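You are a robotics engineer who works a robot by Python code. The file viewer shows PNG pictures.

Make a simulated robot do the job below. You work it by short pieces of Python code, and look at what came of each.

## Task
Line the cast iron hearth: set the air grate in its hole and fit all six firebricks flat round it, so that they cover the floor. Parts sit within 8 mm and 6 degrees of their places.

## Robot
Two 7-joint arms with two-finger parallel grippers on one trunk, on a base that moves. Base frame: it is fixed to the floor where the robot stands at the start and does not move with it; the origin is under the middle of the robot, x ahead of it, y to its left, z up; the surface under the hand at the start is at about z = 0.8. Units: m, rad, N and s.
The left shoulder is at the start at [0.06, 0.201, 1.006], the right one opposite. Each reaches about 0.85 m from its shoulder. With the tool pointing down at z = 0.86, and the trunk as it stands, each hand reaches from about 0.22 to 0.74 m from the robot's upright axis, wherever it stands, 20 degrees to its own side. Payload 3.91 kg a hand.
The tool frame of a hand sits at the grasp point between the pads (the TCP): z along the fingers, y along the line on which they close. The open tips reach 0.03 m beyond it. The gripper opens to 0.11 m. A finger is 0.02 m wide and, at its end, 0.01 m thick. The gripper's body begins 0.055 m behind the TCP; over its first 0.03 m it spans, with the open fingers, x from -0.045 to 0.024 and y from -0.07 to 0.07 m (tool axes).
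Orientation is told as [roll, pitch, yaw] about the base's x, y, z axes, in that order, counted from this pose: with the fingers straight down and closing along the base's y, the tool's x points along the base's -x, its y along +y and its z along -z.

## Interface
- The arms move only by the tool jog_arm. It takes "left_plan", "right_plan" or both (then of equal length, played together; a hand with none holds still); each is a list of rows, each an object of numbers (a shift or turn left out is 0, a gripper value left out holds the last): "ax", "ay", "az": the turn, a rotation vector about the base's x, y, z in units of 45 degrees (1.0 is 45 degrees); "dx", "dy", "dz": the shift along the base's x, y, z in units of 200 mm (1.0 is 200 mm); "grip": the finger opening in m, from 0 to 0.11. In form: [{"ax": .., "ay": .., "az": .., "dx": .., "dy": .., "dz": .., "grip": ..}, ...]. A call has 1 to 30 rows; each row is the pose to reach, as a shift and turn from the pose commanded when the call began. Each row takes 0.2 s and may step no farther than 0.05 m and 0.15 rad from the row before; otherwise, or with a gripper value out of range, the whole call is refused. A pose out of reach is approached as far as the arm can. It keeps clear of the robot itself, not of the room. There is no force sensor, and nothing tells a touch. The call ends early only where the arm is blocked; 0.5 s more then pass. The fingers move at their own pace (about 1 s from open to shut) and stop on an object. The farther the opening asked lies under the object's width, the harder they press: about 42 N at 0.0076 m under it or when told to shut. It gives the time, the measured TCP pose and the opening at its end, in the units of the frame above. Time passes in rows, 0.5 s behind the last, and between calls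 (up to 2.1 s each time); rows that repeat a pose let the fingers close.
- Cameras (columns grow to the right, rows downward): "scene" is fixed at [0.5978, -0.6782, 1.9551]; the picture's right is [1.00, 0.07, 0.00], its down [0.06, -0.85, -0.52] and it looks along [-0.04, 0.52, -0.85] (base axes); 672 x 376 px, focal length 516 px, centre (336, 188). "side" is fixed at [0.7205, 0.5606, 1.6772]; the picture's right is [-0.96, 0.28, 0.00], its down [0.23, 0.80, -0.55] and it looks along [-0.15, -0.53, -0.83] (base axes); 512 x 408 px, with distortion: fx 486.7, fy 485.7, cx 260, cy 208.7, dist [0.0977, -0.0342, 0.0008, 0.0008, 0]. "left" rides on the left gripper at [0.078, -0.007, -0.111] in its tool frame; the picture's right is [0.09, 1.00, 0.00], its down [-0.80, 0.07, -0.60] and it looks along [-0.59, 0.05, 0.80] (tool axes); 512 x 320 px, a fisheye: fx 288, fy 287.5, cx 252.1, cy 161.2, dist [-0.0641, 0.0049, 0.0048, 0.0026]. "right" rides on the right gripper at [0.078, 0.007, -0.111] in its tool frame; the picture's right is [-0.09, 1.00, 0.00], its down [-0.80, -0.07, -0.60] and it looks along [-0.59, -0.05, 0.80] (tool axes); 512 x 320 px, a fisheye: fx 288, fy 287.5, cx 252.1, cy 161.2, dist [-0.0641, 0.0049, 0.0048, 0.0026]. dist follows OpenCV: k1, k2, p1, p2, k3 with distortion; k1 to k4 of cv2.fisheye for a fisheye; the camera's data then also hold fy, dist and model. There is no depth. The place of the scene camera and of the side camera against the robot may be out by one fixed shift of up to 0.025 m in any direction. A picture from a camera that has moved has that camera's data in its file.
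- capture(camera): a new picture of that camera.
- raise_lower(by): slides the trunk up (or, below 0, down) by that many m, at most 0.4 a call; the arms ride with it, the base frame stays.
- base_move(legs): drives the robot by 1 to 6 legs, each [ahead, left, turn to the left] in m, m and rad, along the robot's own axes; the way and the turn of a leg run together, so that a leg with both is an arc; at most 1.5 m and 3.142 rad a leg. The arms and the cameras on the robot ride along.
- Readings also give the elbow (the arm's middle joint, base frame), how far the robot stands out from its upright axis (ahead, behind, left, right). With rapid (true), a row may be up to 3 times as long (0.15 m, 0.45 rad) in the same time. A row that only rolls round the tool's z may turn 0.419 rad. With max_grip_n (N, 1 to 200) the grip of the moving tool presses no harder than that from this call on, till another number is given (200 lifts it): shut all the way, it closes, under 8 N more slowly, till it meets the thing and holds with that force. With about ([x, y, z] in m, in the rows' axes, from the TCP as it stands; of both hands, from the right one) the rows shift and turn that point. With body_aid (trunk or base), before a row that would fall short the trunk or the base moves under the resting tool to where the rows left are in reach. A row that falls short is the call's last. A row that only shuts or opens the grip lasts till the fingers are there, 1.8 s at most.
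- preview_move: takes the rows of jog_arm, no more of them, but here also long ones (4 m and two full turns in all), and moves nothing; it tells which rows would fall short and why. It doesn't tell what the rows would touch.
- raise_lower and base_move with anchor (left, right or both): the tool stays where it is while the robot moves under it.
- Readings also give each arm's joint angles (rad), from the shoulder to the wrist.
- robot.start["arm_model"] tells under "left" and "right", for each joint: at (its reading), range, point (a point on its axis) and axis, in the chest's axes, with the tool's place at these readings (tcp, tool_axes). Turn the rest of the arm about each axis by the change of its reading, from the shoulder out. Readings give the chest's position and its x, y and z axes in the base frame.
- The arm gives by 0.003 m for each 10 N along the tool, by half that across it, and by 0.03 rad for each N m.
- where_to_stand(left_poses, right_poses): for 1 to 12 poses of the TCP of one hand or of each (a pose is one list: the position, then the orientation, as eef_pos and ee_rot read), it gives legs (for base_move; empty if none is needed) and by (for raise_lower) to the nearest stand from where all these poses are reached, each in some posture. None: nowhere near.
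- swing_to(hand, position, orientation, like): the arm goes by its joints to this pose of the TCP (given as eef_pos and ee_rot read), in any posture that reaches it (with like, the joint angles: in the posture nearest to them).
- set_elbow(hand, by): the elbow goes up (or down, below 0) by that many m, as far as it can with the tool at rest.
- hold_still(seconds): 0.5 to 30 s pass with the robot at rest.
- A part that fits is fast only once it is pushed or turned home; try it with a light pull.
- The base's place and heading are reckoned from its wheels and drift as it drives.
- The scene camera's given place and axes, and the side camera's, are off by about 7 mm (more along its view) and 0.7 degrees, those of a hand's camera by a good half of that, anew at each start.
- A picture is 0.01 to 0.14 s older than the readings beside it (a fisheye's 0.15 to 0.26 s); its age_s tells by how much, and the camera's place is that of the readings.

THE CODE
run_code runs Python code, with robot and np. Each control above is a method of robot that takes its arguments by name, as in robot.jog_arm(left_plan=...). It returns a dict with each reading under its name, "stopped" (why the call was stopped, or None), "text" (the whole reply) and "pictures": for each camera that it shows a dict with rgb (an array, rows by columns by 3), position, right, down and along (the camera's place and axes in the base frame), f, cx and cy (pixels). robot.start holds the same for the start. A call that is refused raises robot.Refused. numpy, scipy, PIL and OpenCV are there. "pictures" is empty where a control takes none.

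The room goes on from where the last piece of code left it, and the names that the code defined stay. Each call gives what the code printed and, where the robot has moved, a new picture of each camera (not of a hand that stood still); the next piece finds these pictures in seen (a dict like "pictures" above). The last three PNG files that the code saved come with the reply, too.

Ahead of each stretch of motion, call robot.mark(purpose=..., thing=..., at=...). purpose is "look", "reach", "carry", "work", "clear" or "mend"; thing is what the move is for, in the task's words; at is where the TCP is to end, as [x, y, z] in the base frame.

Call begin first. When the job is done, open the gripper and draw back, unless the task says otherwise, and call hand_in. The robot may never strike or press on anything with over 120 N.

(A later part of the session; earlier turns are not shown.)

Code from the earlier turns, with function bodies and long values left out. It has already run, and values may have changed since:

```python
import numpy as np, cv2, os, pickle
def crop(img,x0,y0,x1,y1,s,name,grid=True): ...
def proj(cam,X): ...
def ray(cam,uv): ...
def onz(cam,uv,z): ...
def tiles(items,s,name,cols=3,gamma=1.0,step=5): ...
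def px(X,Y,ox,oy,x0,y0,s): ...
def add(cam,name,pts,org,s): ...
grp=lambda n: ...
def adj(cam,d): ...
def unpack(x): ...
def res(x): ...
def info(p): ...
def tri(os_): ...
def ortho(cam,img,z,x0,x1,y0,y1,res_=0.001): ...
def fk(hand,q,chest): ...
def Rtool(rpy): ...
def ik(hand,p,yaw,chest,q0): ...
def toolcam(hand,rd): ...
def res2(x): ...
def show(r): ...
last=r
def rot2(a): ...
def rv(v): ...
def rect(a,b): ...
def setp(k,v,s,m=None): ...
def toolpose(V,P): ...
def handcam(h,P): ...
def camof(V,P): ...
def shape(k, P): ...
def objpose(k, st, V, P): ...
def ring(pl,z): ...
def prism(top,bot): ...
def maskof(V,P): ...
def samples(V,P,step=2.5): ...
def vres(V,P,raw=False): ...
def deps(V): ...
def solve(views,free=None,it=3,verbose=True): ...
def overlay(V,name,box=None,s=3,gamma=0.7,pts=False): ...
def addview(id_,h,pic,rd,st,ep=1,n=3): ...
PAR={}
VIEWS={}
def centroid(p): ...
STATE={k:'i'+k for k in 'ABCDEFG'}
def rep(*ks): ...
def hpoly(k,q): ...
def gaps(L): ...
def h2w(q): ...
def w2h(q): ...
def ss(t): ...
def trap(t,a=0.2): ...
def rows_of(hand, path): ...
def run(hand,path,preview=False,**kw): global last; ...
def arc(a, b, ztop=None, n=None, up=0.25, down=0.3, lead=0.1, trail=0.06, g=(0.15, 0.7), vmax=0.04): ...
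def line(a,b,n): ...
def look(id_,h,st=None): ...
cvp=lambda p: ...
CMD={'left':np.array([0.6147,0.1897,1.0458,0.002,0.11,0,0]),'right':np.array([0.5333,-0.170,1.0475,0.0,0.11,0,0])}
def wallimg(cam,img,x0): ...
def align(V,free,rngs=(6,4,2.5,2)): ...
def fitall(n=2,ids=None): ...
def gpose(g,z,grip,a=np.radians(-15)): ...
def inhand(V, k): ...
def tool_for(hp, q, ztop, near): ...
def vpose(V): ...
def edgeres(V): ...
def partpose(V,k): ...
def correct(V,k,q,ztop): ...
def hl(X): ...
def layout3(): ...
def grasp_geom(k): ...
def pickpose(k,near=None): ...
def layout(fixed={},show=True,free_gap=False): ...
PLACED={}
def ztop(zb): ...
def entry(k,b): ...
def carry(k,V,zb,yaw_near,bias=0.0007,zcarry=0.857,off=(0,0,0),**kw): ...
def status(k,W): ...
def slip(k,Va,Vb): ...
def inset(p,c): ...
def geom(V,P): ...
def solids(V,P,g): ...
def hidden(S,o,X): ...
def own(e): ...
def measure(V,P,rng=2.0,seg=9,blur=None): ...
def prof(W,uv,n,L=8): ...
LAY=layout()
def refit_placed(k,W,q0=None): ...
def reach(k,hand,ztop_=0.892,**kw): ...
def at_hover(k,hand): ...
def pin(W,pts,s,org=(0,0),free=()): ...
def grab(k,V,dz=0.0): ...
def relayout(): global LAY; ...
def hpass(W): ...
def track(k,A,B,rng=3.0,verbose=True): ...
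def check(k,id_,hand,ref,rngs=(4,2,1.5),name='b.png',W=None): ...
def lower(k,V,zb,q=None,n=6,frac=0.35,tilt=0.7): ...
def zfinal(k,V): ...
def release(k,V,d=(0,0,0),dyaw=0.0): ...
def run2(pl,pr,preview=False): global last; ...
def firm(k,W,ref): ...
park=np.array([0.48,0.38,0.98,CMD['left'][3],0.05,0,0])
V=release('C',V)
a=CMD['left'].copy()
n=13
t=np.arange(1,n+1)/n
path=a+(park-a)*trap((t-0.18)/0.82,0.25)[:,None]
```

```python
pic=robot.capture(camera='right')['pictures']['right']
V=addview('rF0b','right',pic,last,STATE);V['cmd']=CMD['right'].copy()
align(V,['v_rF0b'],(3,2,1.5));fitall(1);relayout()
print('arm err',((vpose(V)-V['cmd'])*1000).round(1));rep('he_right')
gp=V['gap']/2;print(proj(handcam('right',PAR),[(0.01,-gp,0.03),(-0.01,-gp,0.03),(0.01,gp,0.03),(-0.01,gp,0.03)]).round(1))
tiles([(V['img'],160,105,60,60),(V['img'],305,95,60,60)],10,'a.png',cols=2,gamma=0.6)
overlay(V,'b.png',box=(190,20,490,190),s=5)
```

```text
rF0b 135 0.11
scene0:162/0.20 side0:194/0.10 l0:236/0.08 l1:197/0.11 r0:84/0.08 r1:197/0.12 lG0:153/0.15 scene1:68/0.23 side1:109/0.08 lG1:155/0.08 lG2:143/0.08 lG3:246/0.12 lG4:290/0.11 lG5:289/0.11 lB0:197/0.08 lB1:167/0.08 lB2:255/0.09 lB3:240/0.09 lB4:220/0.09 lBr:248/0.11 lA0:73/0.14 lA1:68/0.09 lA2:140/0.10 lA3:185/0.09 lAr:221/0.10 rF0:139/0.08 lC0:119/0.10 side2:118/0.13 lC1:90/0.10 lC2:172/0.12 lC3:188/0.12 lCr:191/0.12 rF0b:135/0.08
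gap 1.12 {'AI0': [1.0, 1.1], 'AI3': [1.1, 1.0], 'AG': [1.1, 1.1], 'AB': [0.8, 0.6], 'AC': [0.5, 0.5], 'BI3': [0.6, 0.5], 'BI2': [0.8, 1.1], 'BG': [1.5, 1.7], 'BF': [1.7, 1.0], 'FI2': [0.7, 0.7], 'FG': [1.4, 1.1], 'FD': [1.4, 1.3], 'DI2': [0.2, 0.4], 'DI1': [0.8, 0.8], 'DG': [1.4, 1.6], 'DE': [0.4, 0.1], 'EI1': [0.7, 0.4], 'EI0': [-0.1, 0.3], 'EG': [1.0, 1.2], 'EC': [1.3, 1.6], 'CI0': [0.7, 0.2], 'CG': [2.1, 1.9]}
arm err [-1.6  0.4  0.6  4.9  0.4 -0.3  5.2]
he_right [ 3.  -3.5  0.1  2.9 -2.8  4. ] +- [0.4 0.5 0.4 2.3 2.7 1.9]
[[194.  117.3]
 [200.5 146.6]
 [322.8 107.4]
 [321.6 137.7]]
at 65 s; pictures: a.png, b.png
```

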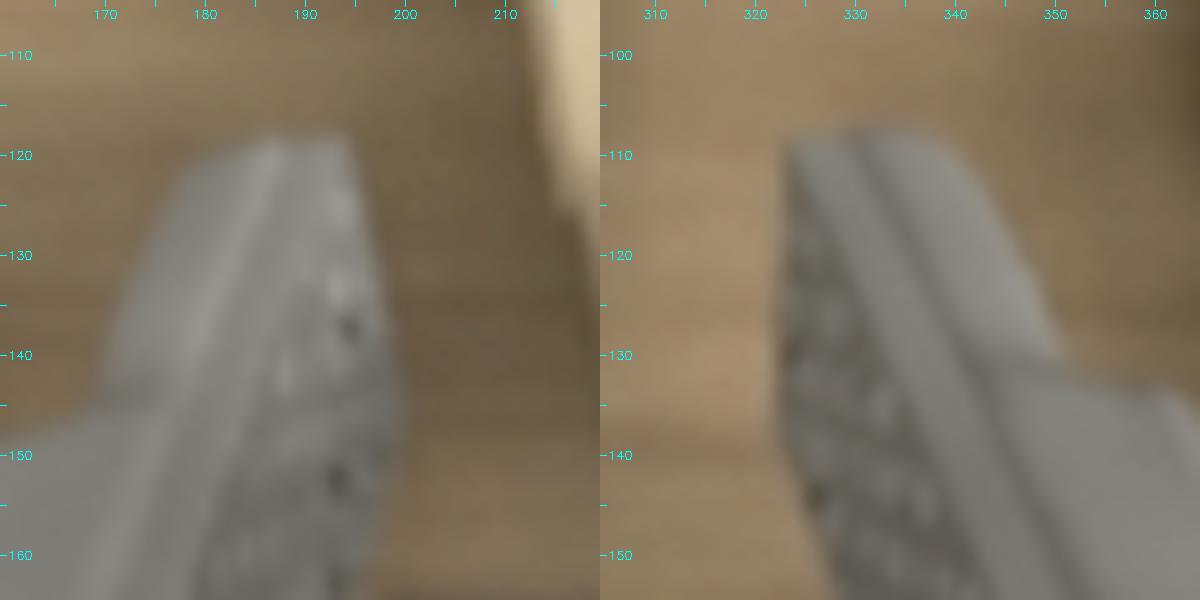

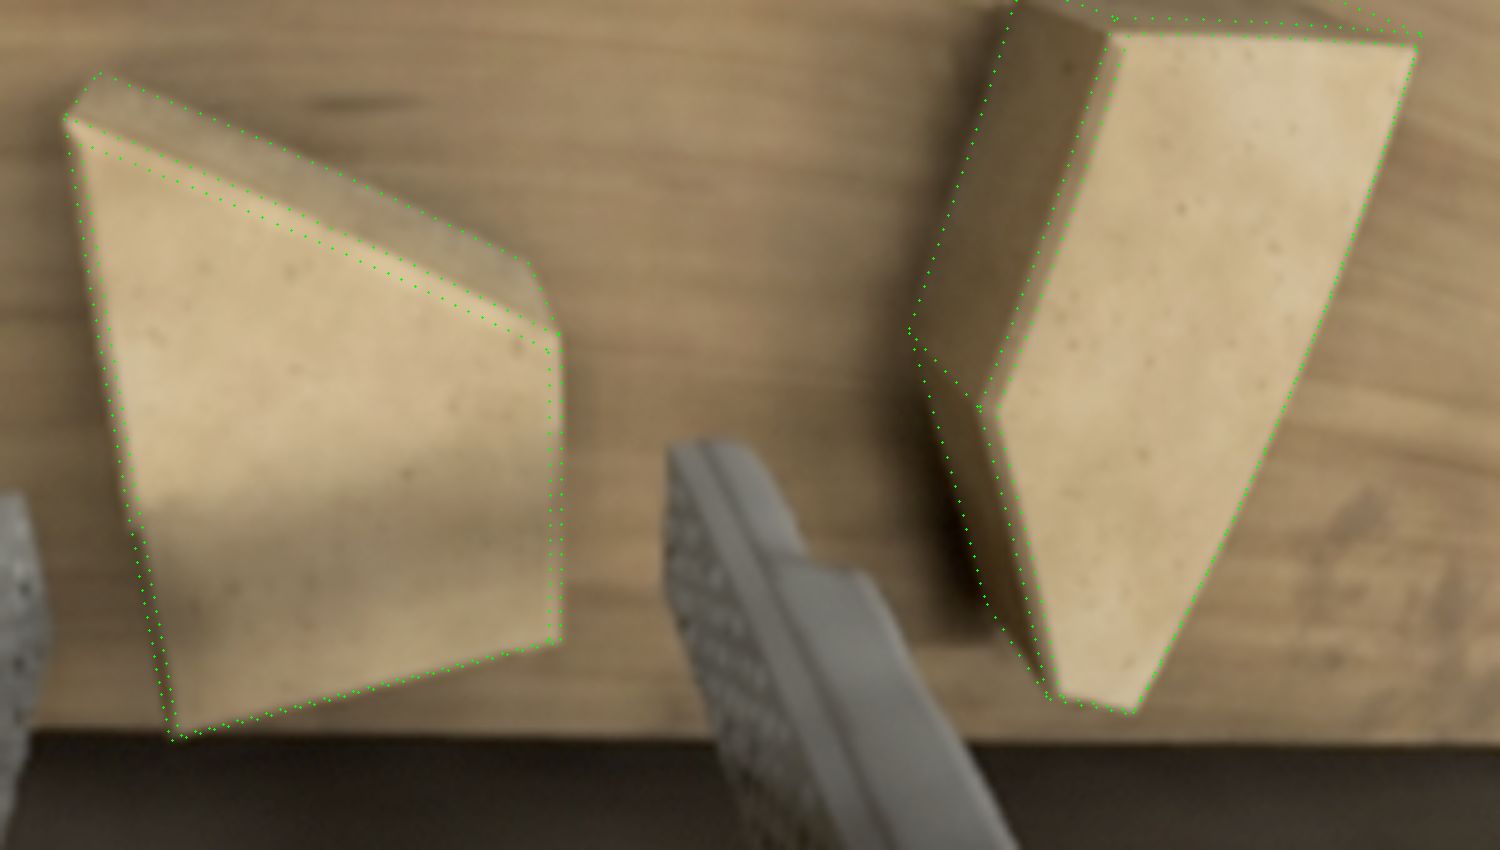

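```python
V['tips']=np.array([(194.3,117.6),(200.3,146.3),(322.7,108.2),(321.8,137.8)])
DEPTH=0.0056
robot.mark(purpose='reach',thing='firebrick',at=[float(x) for x in pickpose('F')[:3]])
V=grab('F',V)
```

```text
correction [  1.4  -0.7 -25.1  -4.9   0.    0.1  -2.6]
right t 67.0 stopped None cmd [0.7571, -0.2503, 0.8513, 0.003, 0.0433, 0.0001, -0.0026] 
  pos [0.7565, -0.2492, 0.8527] [0.001, 0.0, 0.006] gap 0.055 q [0.084, 0.967, 0.005, 0.995, -0.382, 1.176, 0.063] chest [0.1318, 0.0187, 1.0066]
rF1 120 0.07
arm err [-1.   1.2  1.5  2.2 11.7 -0.6  3.7] depth 0.0047 width model 0.0553 moved [0.2 0.8 0.3]
at 67 s; pictures: scene, right, side, b.png
```

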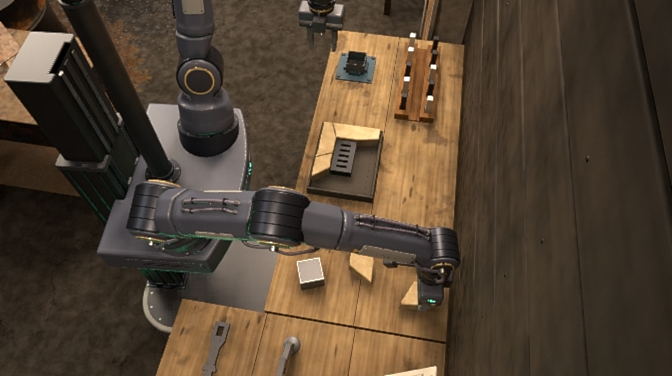

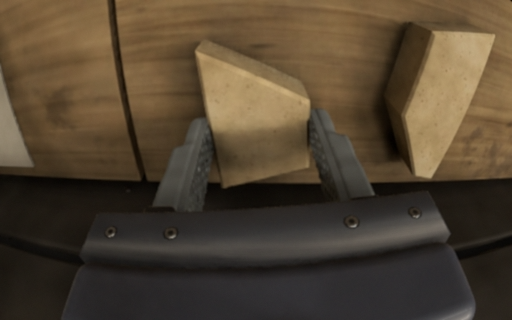

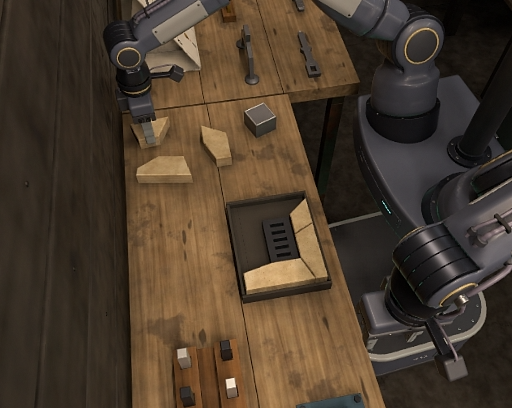

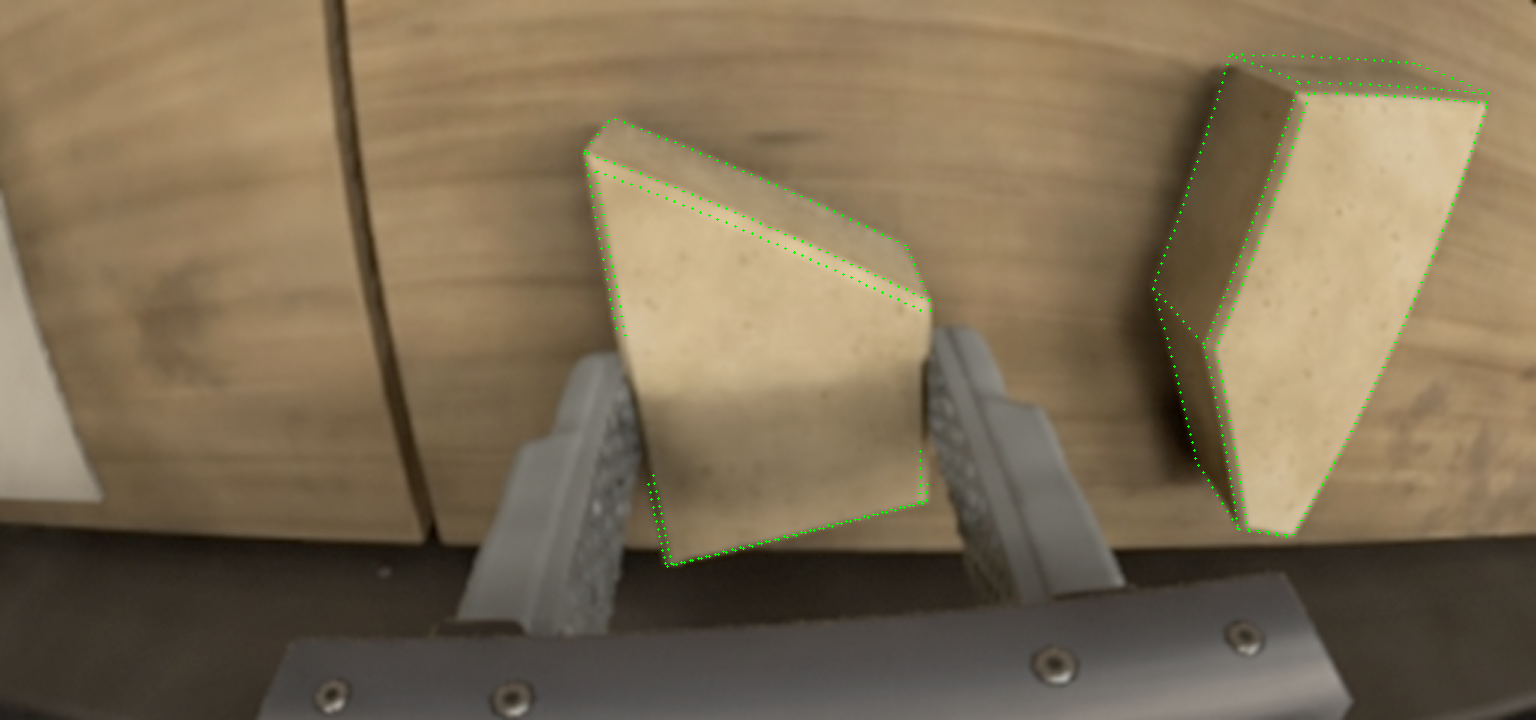

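```python
path=carry('F',V,0.8445,np.radians(85),bias=0.0003,zcarry=0.864,off=(0.001,0,0),lead=0.1,trail=0.1,up=0.22,down=0.24);print(path[[0,1,2,3,4,-5,-4,-3,-2,-1],:4].round(3))
r=run('right',path)
V=check('F','rF2','right',V,rngs=(5,3,2,1.5))
```

```text
in hand [-0.0004 -0.0031 -0.0253  0.0005 -0.0011  0.009 ]
16 rows
[[ 0.757 -0.25   0.864  0.003]
 [ 0.757 -0.249  0.891  0.008]
 [ 0.751 -0.235  0.914  0.062]
 [ 0.74  -0.205  0.918  0.177]
 [ 0.727 -0.169  0.918  0.317]
 [ 0.632  0.084  0.918  1.294]
 [ 0.621  0.113  0.915  1.409]
 [ 0.615  0.128  0.909  1.463]
 [ 0.615  0.129  0.902  1.468]
 [ 0.615  0.129  0.898  1.468]]
right t 71.2 stopped None cmd [0.6148, 0.1289, 0.8982, 1.468, 0.0433, -0.0011, -0.0004] 
  pos [0.613, 0.1275, 0.8974] [-0.005, 0.005, 1.471] gap 0.055 q [-0.471, 1.038, 0.337, 1.223, -0.607, 1.218, -0.485] chest [0.1319, 0.0208, 1.0066]
tracked F 23 median shift [-0. -0.]
slip [-0.  -0.   0.   1.1  1.7 -0.8]
rF2 172 0.15
rF2 172 0.14
F off (mm,mm,mrad) [ 0.6 -1.7  2.3] bottom z 0.8454 tilt [-9.8 -2.4] in hand [ -0.4  -3.1 -25.2   1.7   3.1   8.1]
  gaps {'BF': [3.5, 2.6], 'FI2': [0.0, 0.1], 'FG': [2.0, 1.8]} arm err [-1.  -1.5  0.9  3.2 11.7 -5.7 -3.9]
at 71 s; pictures: scene, right, side, b.png
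```

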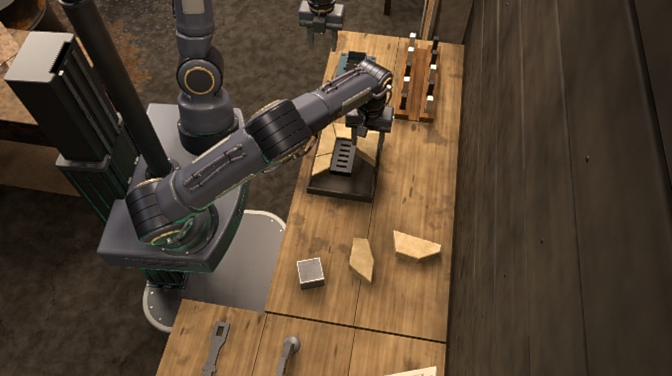

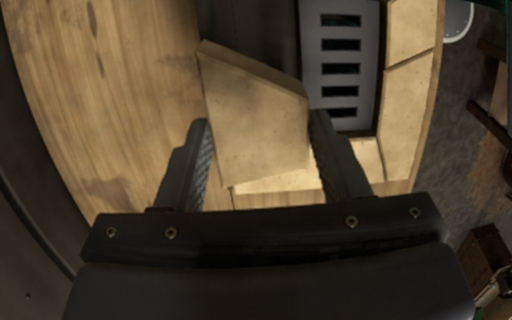

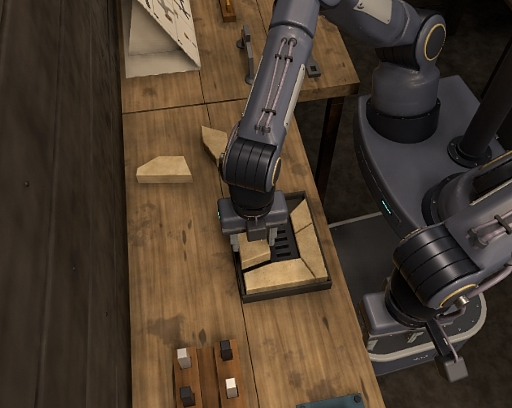

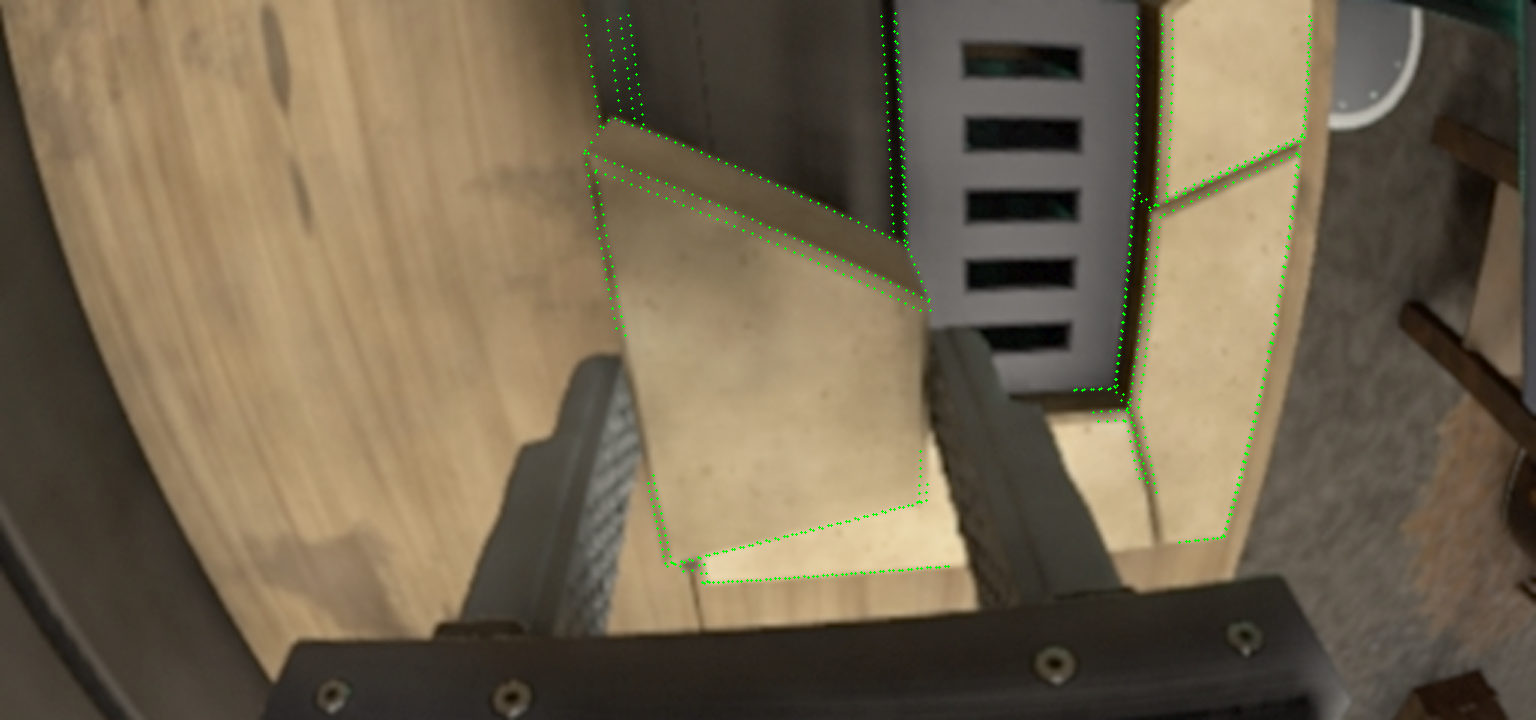

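```python
fitall(2);rep('he_right','pA','pB','pC','pG');relayout();status('F',V)
r=lower('F',V,zfinal('F',V)+0.0005,q=LAY['F']+[0.0,0.0002,0],n=7)
V=check('F','rF3','right',V)
```

```text
scene0:165/0.21 side0:191/0.10 l0:235/0.09 l1:198/0.11 r0:83/0.07 r1:198/0.12 lG0:153/0.14 scene1:76/0.33 side1:109/0.08 lG1:153/0.07 lG2:144/0.08 lG3:244/0.12 lG4:290/0.11 lG5:290/0.10 lB0:195/0.08 lB1:167/0.09 lB2:257/0.10 lB3:242/0.09 lB4:220/0.08 lBr:247/0.11 lA0:73/0.13 lA1:69/0.08 lA2:141/0.09 lA3:185/0.09 lAr:217/0.09 rF0:139/0.06 lC0:117/0.11 side2:118/0.13 lC1:90/0.10 lC2:174/0.12 lC3:188/0.12 lCr:191/0.12 rF0b:136/0.07 rF1:121/0.07 rF2:172/0.09
he_right [ 3.1 -3.5  0.1  3.  -2.7  3.5] +- [0.3 0.4 0.3 1.9 2.2 1.6]
pA [  508.5   155.7 -1658.5     1.4     3.3    -3.1] +- [0.2 0.2 1.4 0.3 3.3 6. ]
pB [ 583.4  186.5 3042.5    1.7    3.8    2.2] +- [0.2 0.2 1.4 0.2 4.4 2.3]
pC [  501.6    77.3 -1668.8     1.6    10.8     8.2] +- [0.2 0.3 2.7 0.4 5.9 6.9]
pG [555.5 112.1 -95.4   0.7   1.9   3.4] +- [0.2 0.2 1.9 0.2 2.1 2. ]
gap 1.15 {'AI0': [1.1, 1.1], 'AI3': [1.1, 1.0], 'AG': [1.1, 1.1], 'AB': [0.8, 0.6], 'AC': [0.6, 0.6], 'BI3': [0.6, 0.5], 'BI2': [0.9, 1.1], 'BG': [1.6, 1.8], 'BF': [1.7, 1.1], 'FI2': [0.8, 0.7], 'FG': [1.4, 1.1], 'FD': [1.5, 1.4], 'DI2': [0.3, 0.4], 'DI1': [0.9, 0.8], 'DG': [1.4, 1.6], 'DE': [0.5, 0.2], 'EI1': [0.6, 0.3], 'EI0': [-0.0, 0.3], 'EG': [1.0, 1.0], 'EC': [1.3, 1.6], 'CI0': [0.6, 0.2], 'CG': [2.1, 1.9]}
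F off (mm,mm,mrad) [ 0.7 -1.7  3.3] bottom z 0.8453 tilt [-7.9 -0.9] in hand [ -0.5  -3.1 -25.3   2.4   2.2   8.6]
  gaps {'BF': [3.6, 2.8], 'FI2': [-0.1, 0.1], 'FG': [2.1, 1.9]} arm err [-0.9 -1.4  0.7  3.3 11.7 -4.8 -3. ]
step [ -0.5   1.8 -34.8  -3.3   0.    7.9   0.8]
right t 72.9 stopped None cmd [0.6143, 0.1306, 0.8635, 1.4647, 0.0433, 0.0067, 0.0005] 
  pos [0.613, 0.1286, 0.8651] [0.003, 0.001, 1.461] gap 0.055 q [-0.459, 1.086, 0.319, 1.251, -0.621, 1.143, -0.464] chest [0.1319, 0.0208, 1.0066]
tracked F 33 median shift [-0. -0.]
slip [-0.   0.   0.  -1.6  2.7 -0.2]
rF3 171 0.17
rF3 169 0.15
F off (mm,mm,mrad) [-0.5 -1.3 -5.8] bottom z 0.8117 tilt [-5.  -0.9] in hand [ -0.5  -3.1 -25.2   0.2   5.1   8.5]
  gaps {'BF': [2.8, 2.4], 'FI2': [1.5, 0.9], 'FG': [1.1, 0.6]} arm err [-1.5 -2.7  1.9 -2.4 11.7 -6.6 -2.1]
at 73 s; pictures: scene, right, side, b.png
```

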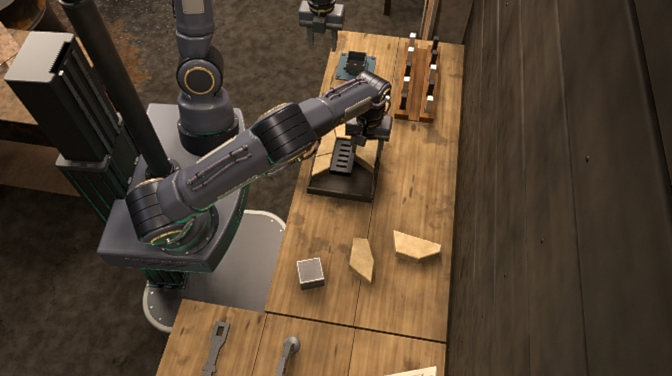

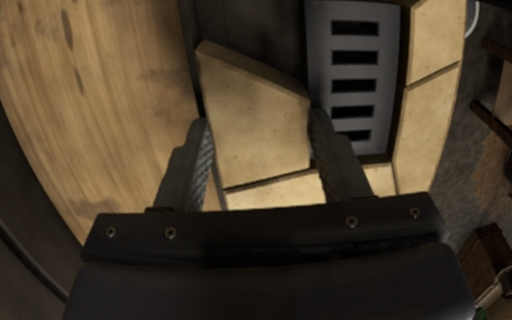

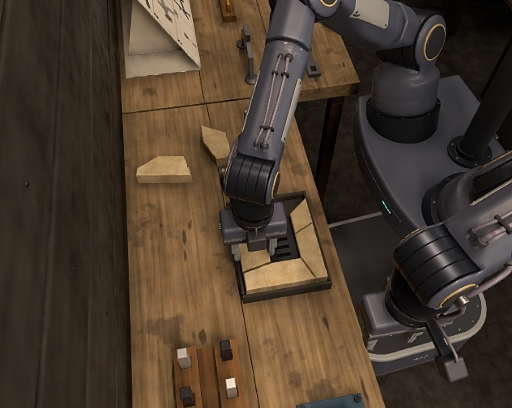

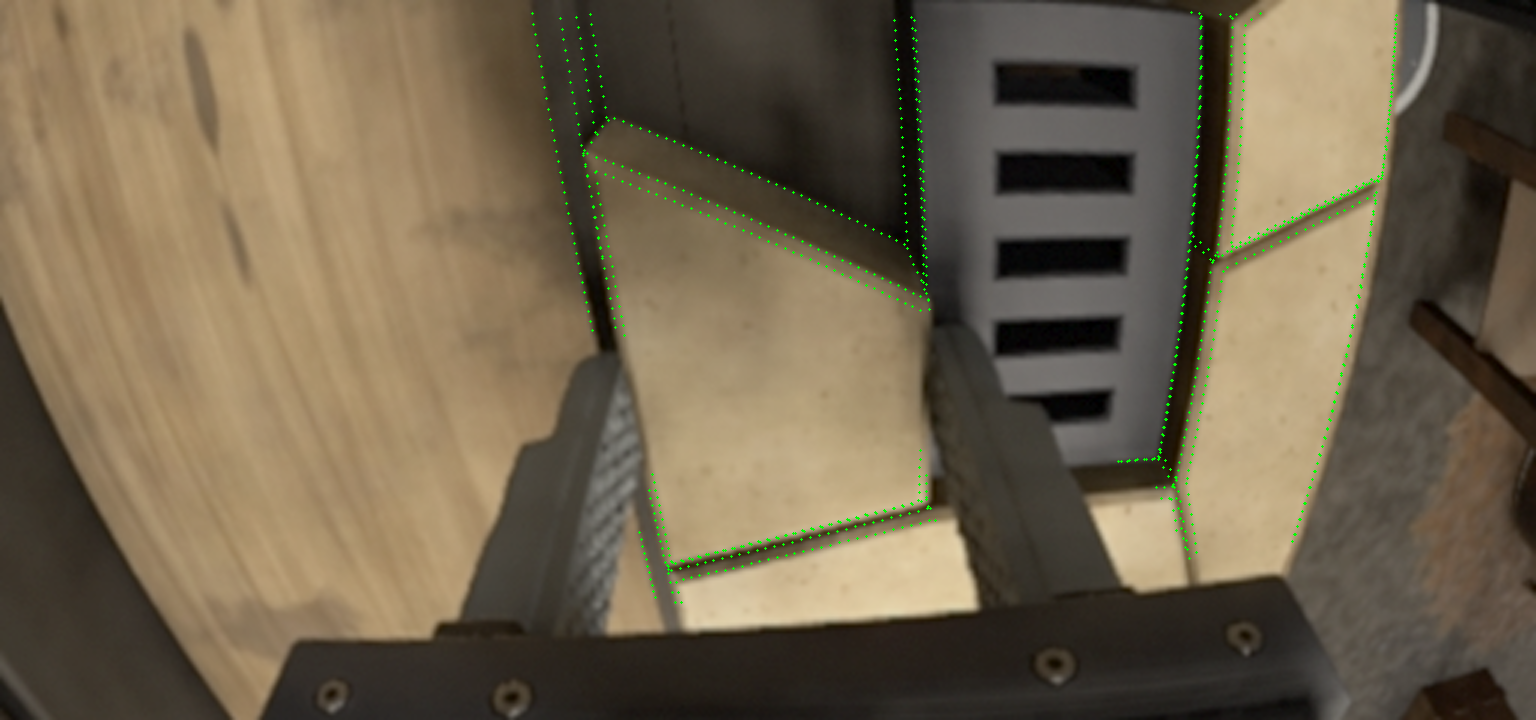

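```python
def nudge(hand,d,dyaw=0.0):
    c=CMD[hand].copy();c[:2]+=rot2(PAR['H'][2])@np.array(d[:2]);c[2]+=d[2];c[3]+=dyaw
    return run(hand,line(CMD[hand],c,2))
robot.mark(purpose='work',thing='firebrick',at=[float(x) for x in CMD['right'][:3]+[0.001,0.002,0]])
r=nudge('right',(0.0008,0.0020,-0.0003),0.004)
V=check('F','rF4','right',V)
```

```text
right t 73.5 stopped None cmd [0.6153, 0.1326, 0.8632, 1.4687, 0.0433, 0.0067, 0.0005] 
  pos [0.6136, 0.1289, 0.8642] [0.003, -0.002, 1.471] gap 0.055 q [-0.459, 1.091, 0.321, 1.243, -0.62, 1.147, -0.473] chest [0.1317, 0.0207, 1.0067]
tracked F 33 median shift [-0. -0.]
slip [ 0.   0.  -0.   1.3  0.4  0.2]
rF4 170 0.17
rF4 166 0.14
F off (mm,mm,mrad) [ 0.4 -0.9 -5.2] bottom z 0.811 tilt [-4.8 -0.7] in hand [ -0.5  -3.1 -25.2   0.8   5.1   8.6]
  gaps {'BF': [2.5, 2.2], 'FI2': [0.6, 0.1], 'FG': [2.0, 1.5]} arm err [-1.6 -4.3  1.5 -5.9 11.7 -6.5 -2.5]
at 73 s; pictures: scene, side, b.png
```

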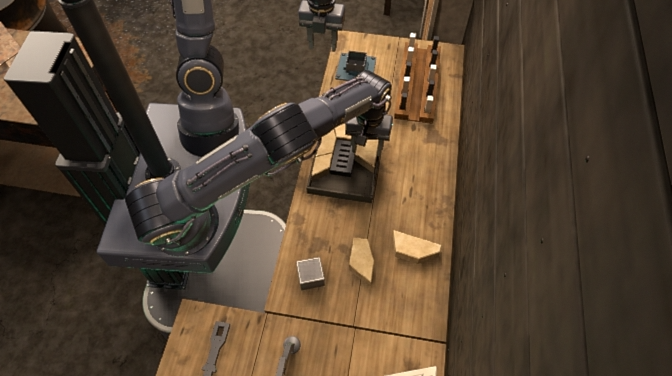

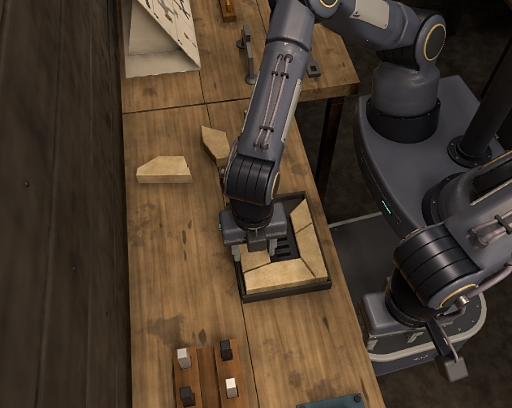

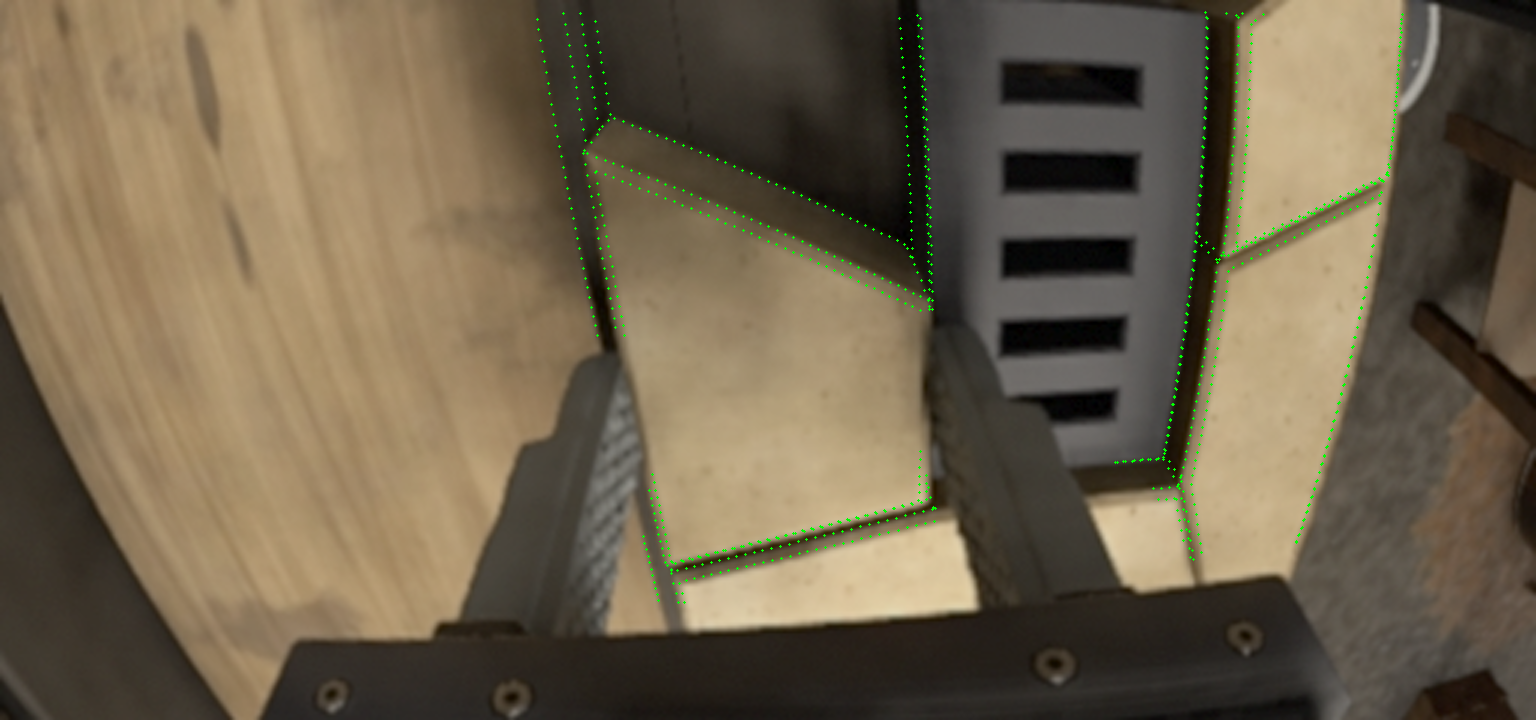

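```python
r=nudge('right',(-0.0002,0.0020,0.0003),0.0)
V=check('F','rF5','right',V)
```

```text
right t 73.9 stopped None cmd [0.6153, 0.1346, 0.8635, 1.4687, 0.0433, 0.0067, 0.0005] 
  pos [0.6131, 0.1327, 0.8644] [0.005, -0.003, 1.468] gap 0.055 q [-0.463, 1.096, 0.321, 1.234, -0.618, 1.152, -0.473] chest [0.1316, 0.0207, 1.0066]
tracked F 33 median shift [-0. -0.]
slip [-0.   0.   0.  -0.5 -0.5  0.3]
rF5 184 0.19
rF5 164 0.2
F off (mm,mm,mrad) [ 0.6  1.1 -0.4] bottom z 0.8112 tilt [-3.2 -0.3] in hand [ -0.6  -3.1 -25.1  -0.2   4.5   8.8]
  gaps {'BF': [0.8, 0.2], 'FI2': [0.2, 0.1], 'FG': [2.1, 1.8]} arm err [-1.2 -4.4  1.4 -1.2 11.7 -5.5 -1. ]
at 74 s; pictures: scene, side, b.png
```

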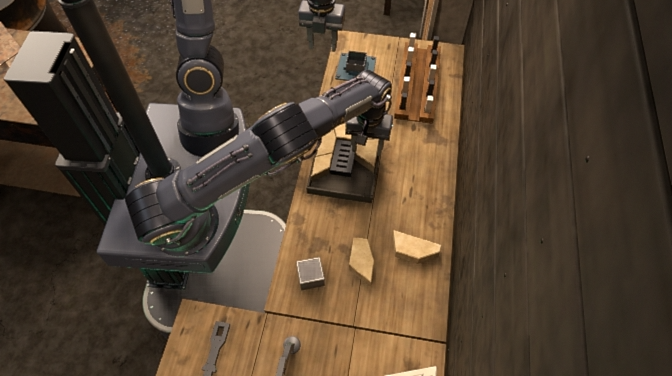

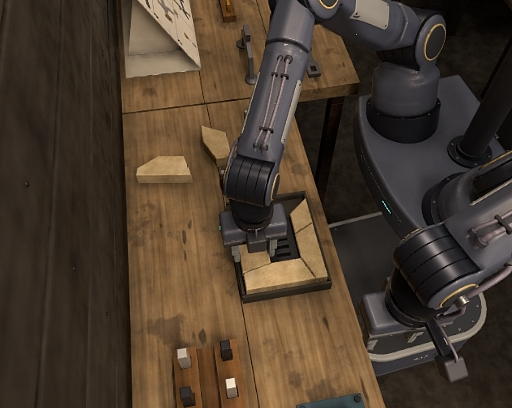

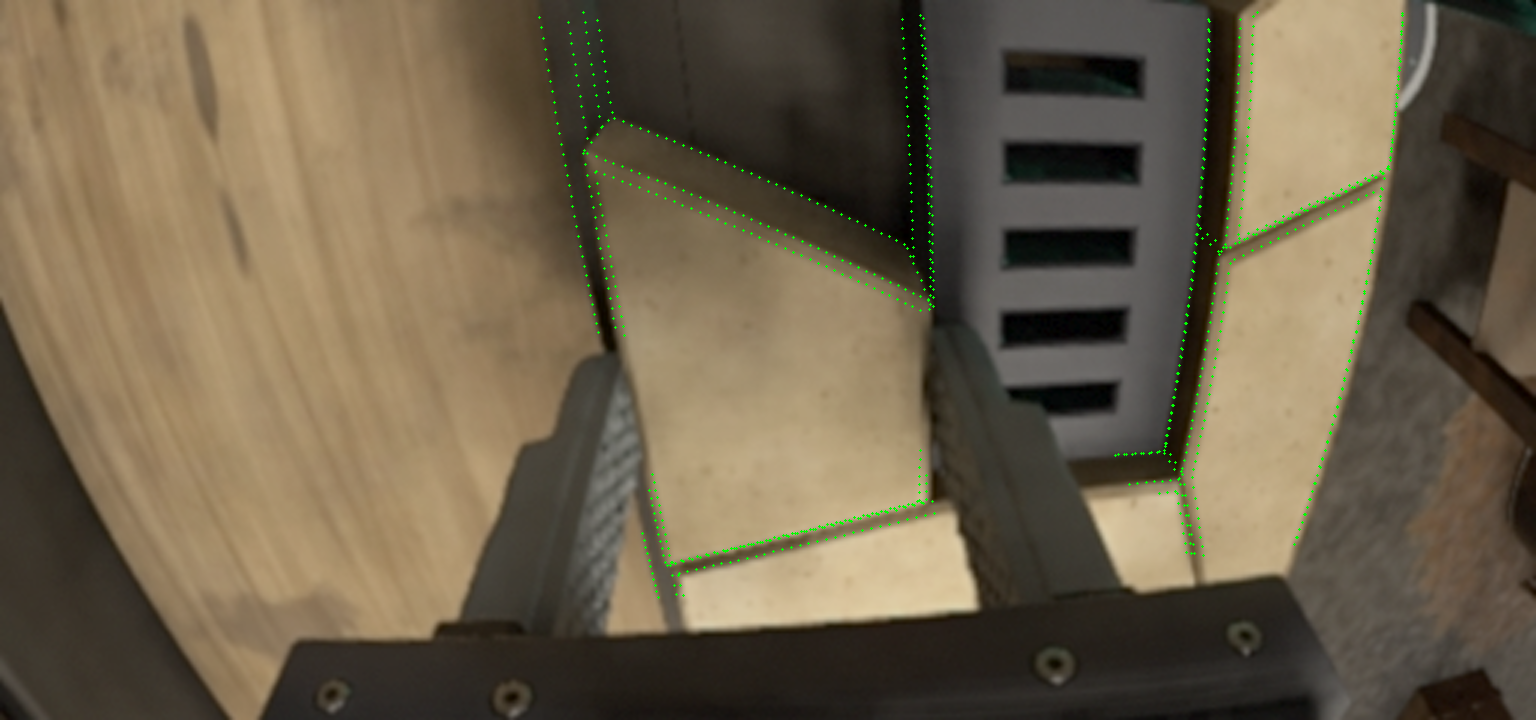

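```python
robot.mark(purpose='clear',thing='firebrick',at=[float(x) for x in CMD['right'][:3]])
V=release('F',V);overlay(V,'a.png')
DEPTH=0.0062
path=reach('D','right',up=0.28,lead=0.2,down=0.3,trail=0.05,g=(0.3,0.8))
r=run('right',path)
V=at_hover('D','right')
```

```text
right t 74.7 stopped None cmd [0.6153, 0.1346, 0.8635, 1.4687, 0.0652, 0.0067, 0.0005] 
  pos [0.6146, 0.1329, 0.8637] [0.006, -0.006, 1.467] gap 0.0651 q [-0.463, 1.098, 0.323, 1.229, -0.618, 1.148, -0.473] chest [0.1319, 0.0209, 1.0066]
rFr 177 0.3
tracked F 31 median shift [-0.   0.4]
rFr 195 0.2
F off (mm,mm,mrad) [ 0.6  2.4 -1. ] bottom z 0.8111 tilt [-2.9 -3.1] in hand [ 617.3  130.6 1475.7    1.9   -2.9   -3.1]
  gaps {'BF': [-0.5, -1.1], 'FI2': [0.3, 0.1], 'FG': [2.0, 1.7]} arm err [ 0.1 -1.8  0.7 -2.  -0.1 -3.  -0.8]
tips z 0.8341
13 rows
[[0.615 0.135 0.869 1.469 0.065]
 [0.615 0.135 0.88  1.469 0.065]
 [0.615 0.133 0.89  1.469 0.065]
 [0.615 0.112 0.892 1.47  0.065]]
right t 78.3 stopped None cmd [0.6174, -0.1841, 0.8733, 1.4803, 0.0712, 0.0, 0.0] 
  pos [0.6155, -0.1846, 0.8744] [0.0, -0.002, 1.481] gap 0.0706 q [0.152, 0.621, 0.283, 1.695, -0.63, 0.976, -1.005] chest [0.1315, 0.0186, 1.0061]
rD0 81 0.13
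arm err [-0.5 -2.8  1.  -0.8 -0.6  2.2 -1.1]
at 78 s; pictures: scene, right, side, a.png, b.png
```

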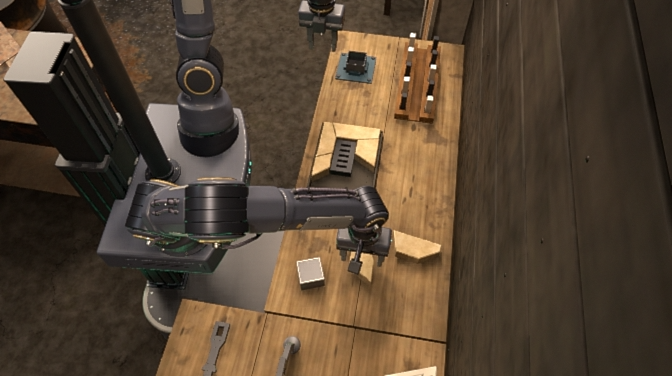

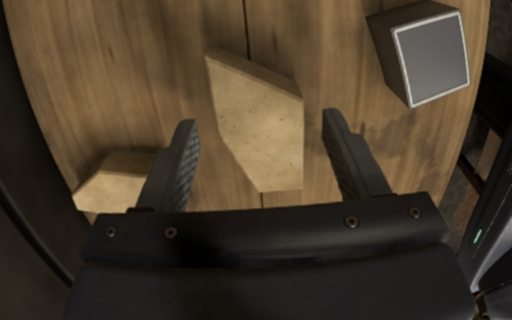

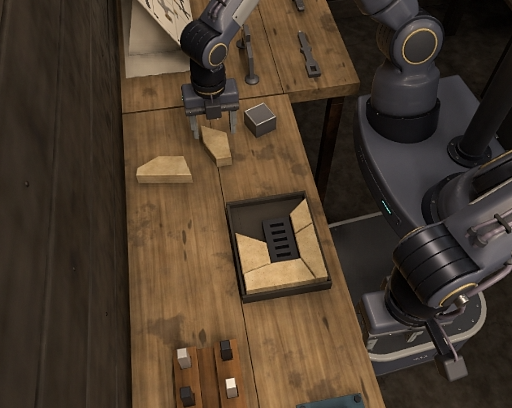

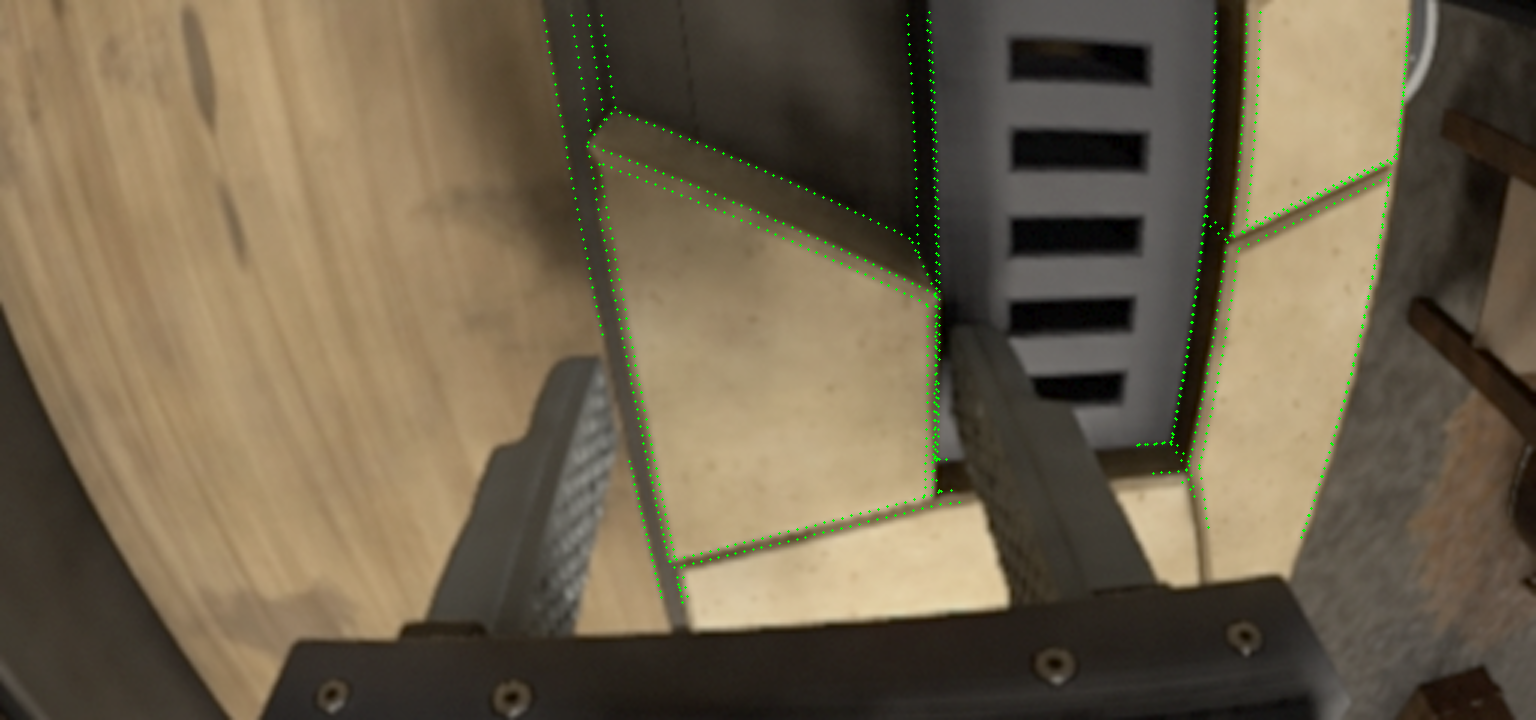

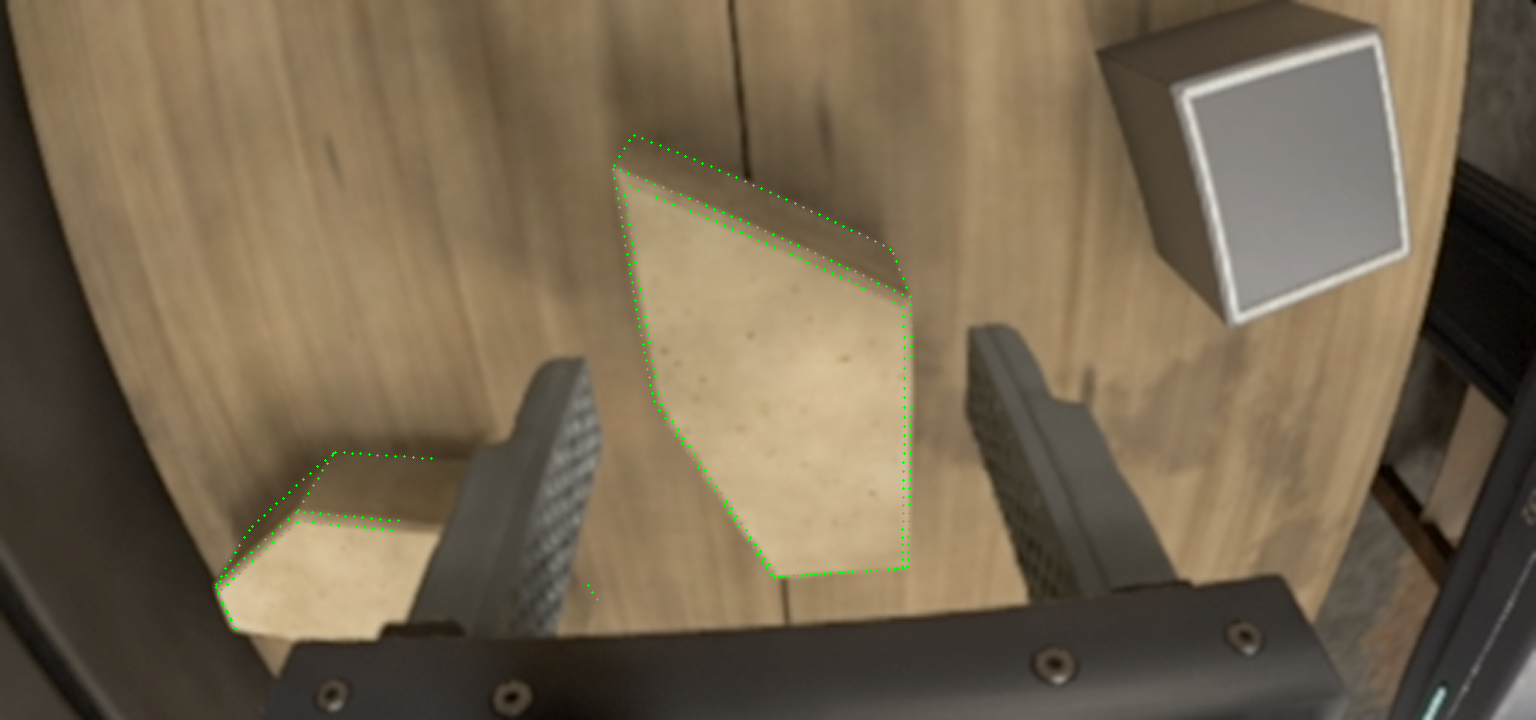

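```python
def renew(k,views):
    old=VIEWS[views[0]]['st'][k];nm=old+'n';setp(nm,PAR[old],[0.0007,0.0007,0.006,0.0003,0.003,0.003])
    for v in views: VIEWS[v]['st'][k]=nm
    STATE[k]=nm
def relayout():
    global LAY
    for k in PLACED:
        q=w2h(PAR[STATE[k]][:3]);q[2]=LAY[k][2]+(q[2]-LAY[k][2]+np.pi)%(2*np.pi)-np.pi;PLACED[k]=q
    LAY=layout({**PLACED,'G':w2h(PAR[STATE['G']][:3])})
addview('side3','side',robot.capture(camera='side')['pictures']['side'],None,{k:STATE[k] for k in 'ABCEFG'})
for k in 'ABG': renew(k,['rFr','rD0','side3'])
PAR[STATE['B']][1]+=0.0005
fitall(3);rep(*[STATE[k] for k in 'ABCFG']);relayout()
print('arm err',((vpose(V)-V['cmd'])*1000).round(1));print((shape('D',PAR)[0]*1000).round(1).tolist())
overlay(V,'a.png',box=(190,30,320,200),s=6)
V=grab('D',V)
```

```text
scene0:165/0.21 side0:187/0.12 l0:235/0.10 l1:195/0.10 r0:81/0.09 r1:195/0.13 lG0:151/0.12 scene1:67/0.15 side1:109/0.08 lG1:157/0.08 lG2:145/0.09 lG3:244/0.12 lG4:291/0.10 lG5:290/0.11 lB0:193/0.08 lB1:167/0.10 lB2:256/0.10 lB3:243/0.09 lB4:217/0.08 lBr:247/0.10 lA0:75/0.12 lA1:69/0.07 lA2:154/0.10 lA3:182/0.09 lAr:216/0.10 rF0:138/0.06 lC0:117/0.09 side2:119/0.13 lC1:93/0.13 lC2:172/0.12 lC3:190/0.11 lCr:192/0.12 rF0b:135/0.06 rF1:121/0.07 rF2:175/0.09 rF3:176/0.11 rF4:176/0.14 rF5:166/0.14 rFr:190/0.13 rD0:81/0.11 side3:90/0.15
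pAn [  508.3   155.7 -1658.2     1.6     3.4    -1.7] +- [0.3 0.7 5.  0.3 2.9 2.9]
pBn [ 583.4  187.1 3042.     1.6    3.7    2.1] +- [0.7 0.4 5.9 0.3 3.  3. ]
pC [  501.5    77.6 -1669.7     1.7     9.4    16.1] +- [0.2 0.3 2.4 0.3 4.9 5.4]
pF [ 617.2  130.5 1475.8    1.9   -5.6   -5.2] +- [0.2 0.5 2.3 0.4 5.2 6.1]
pGn [555.5 112.1 -97.1   0.6   1.6   2.7] +- [0.2 0.5 4.2 0.3 2.9 2.9]
gap 1.48 {'AI0': [1.1, 1.1], 'AI3': [1.2, 1.1], 'AG': [1.3, 1.4], 'AB': [1.1, 1.0], 'AC': [0.4, 0.3], 'BI3': [0.2, 0.1], 'BI2': [0.8, 1.0], 'BG': [2.2, 2.4], 'BF': [0.2, -0.4], 'FI2': [0.3, 0.1], 'FG': [1.8, 1.6], 'FD': [2.7, 3.0], 'DI2': [0.4, 0.0], 'DI1': [1.5, 1.3], 'DG': [2.0, 1.8], 'DE': [0.8, 0.3], 'EI1': [0.7, 0.3], 'EI0': [0.1, 0.5], 'EG': [1.0, 1.0], 'EC': [1.5, 1.9], 'CI0': [0.7, 0.2], 'CG': [2.1, 2.0]}
arm err [-0.5 -2.4  0.8  0.5 -0.6  1.5  0.4]
[[-48.7, -26.9], [24.2, -26.8], [57.1, 28.4], [4.8, 28.3], [-48.7, 6.8]]
correction [  0.4   2.6 -22.8  -0.9   0.   -0.7  -0.2]
right t 80.1 stopped None cmd [0.6177, -0.1816, 0.8505, 1.4794, 0.0432, -0.0007, -0.0002] 
  pos [0.6162, -0.182, 0.8526] [0.001, 0.0, 1.482] gap 0.0551 q [0.15, 0.665, 0.264, 1.703, -0.656, 0.927, -0.983] chest [0.1316, 0.0186, 1.0061]
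rD1 77 0.1
arm err [-1.1 -1.8  1.8  1.3 11.9  0.9  2.4] depth 0.0052 width model 0.0552 moved [-0.6  0.   0.8]
at 80 s; pictures: scene, right, side, a.png, b.png
```

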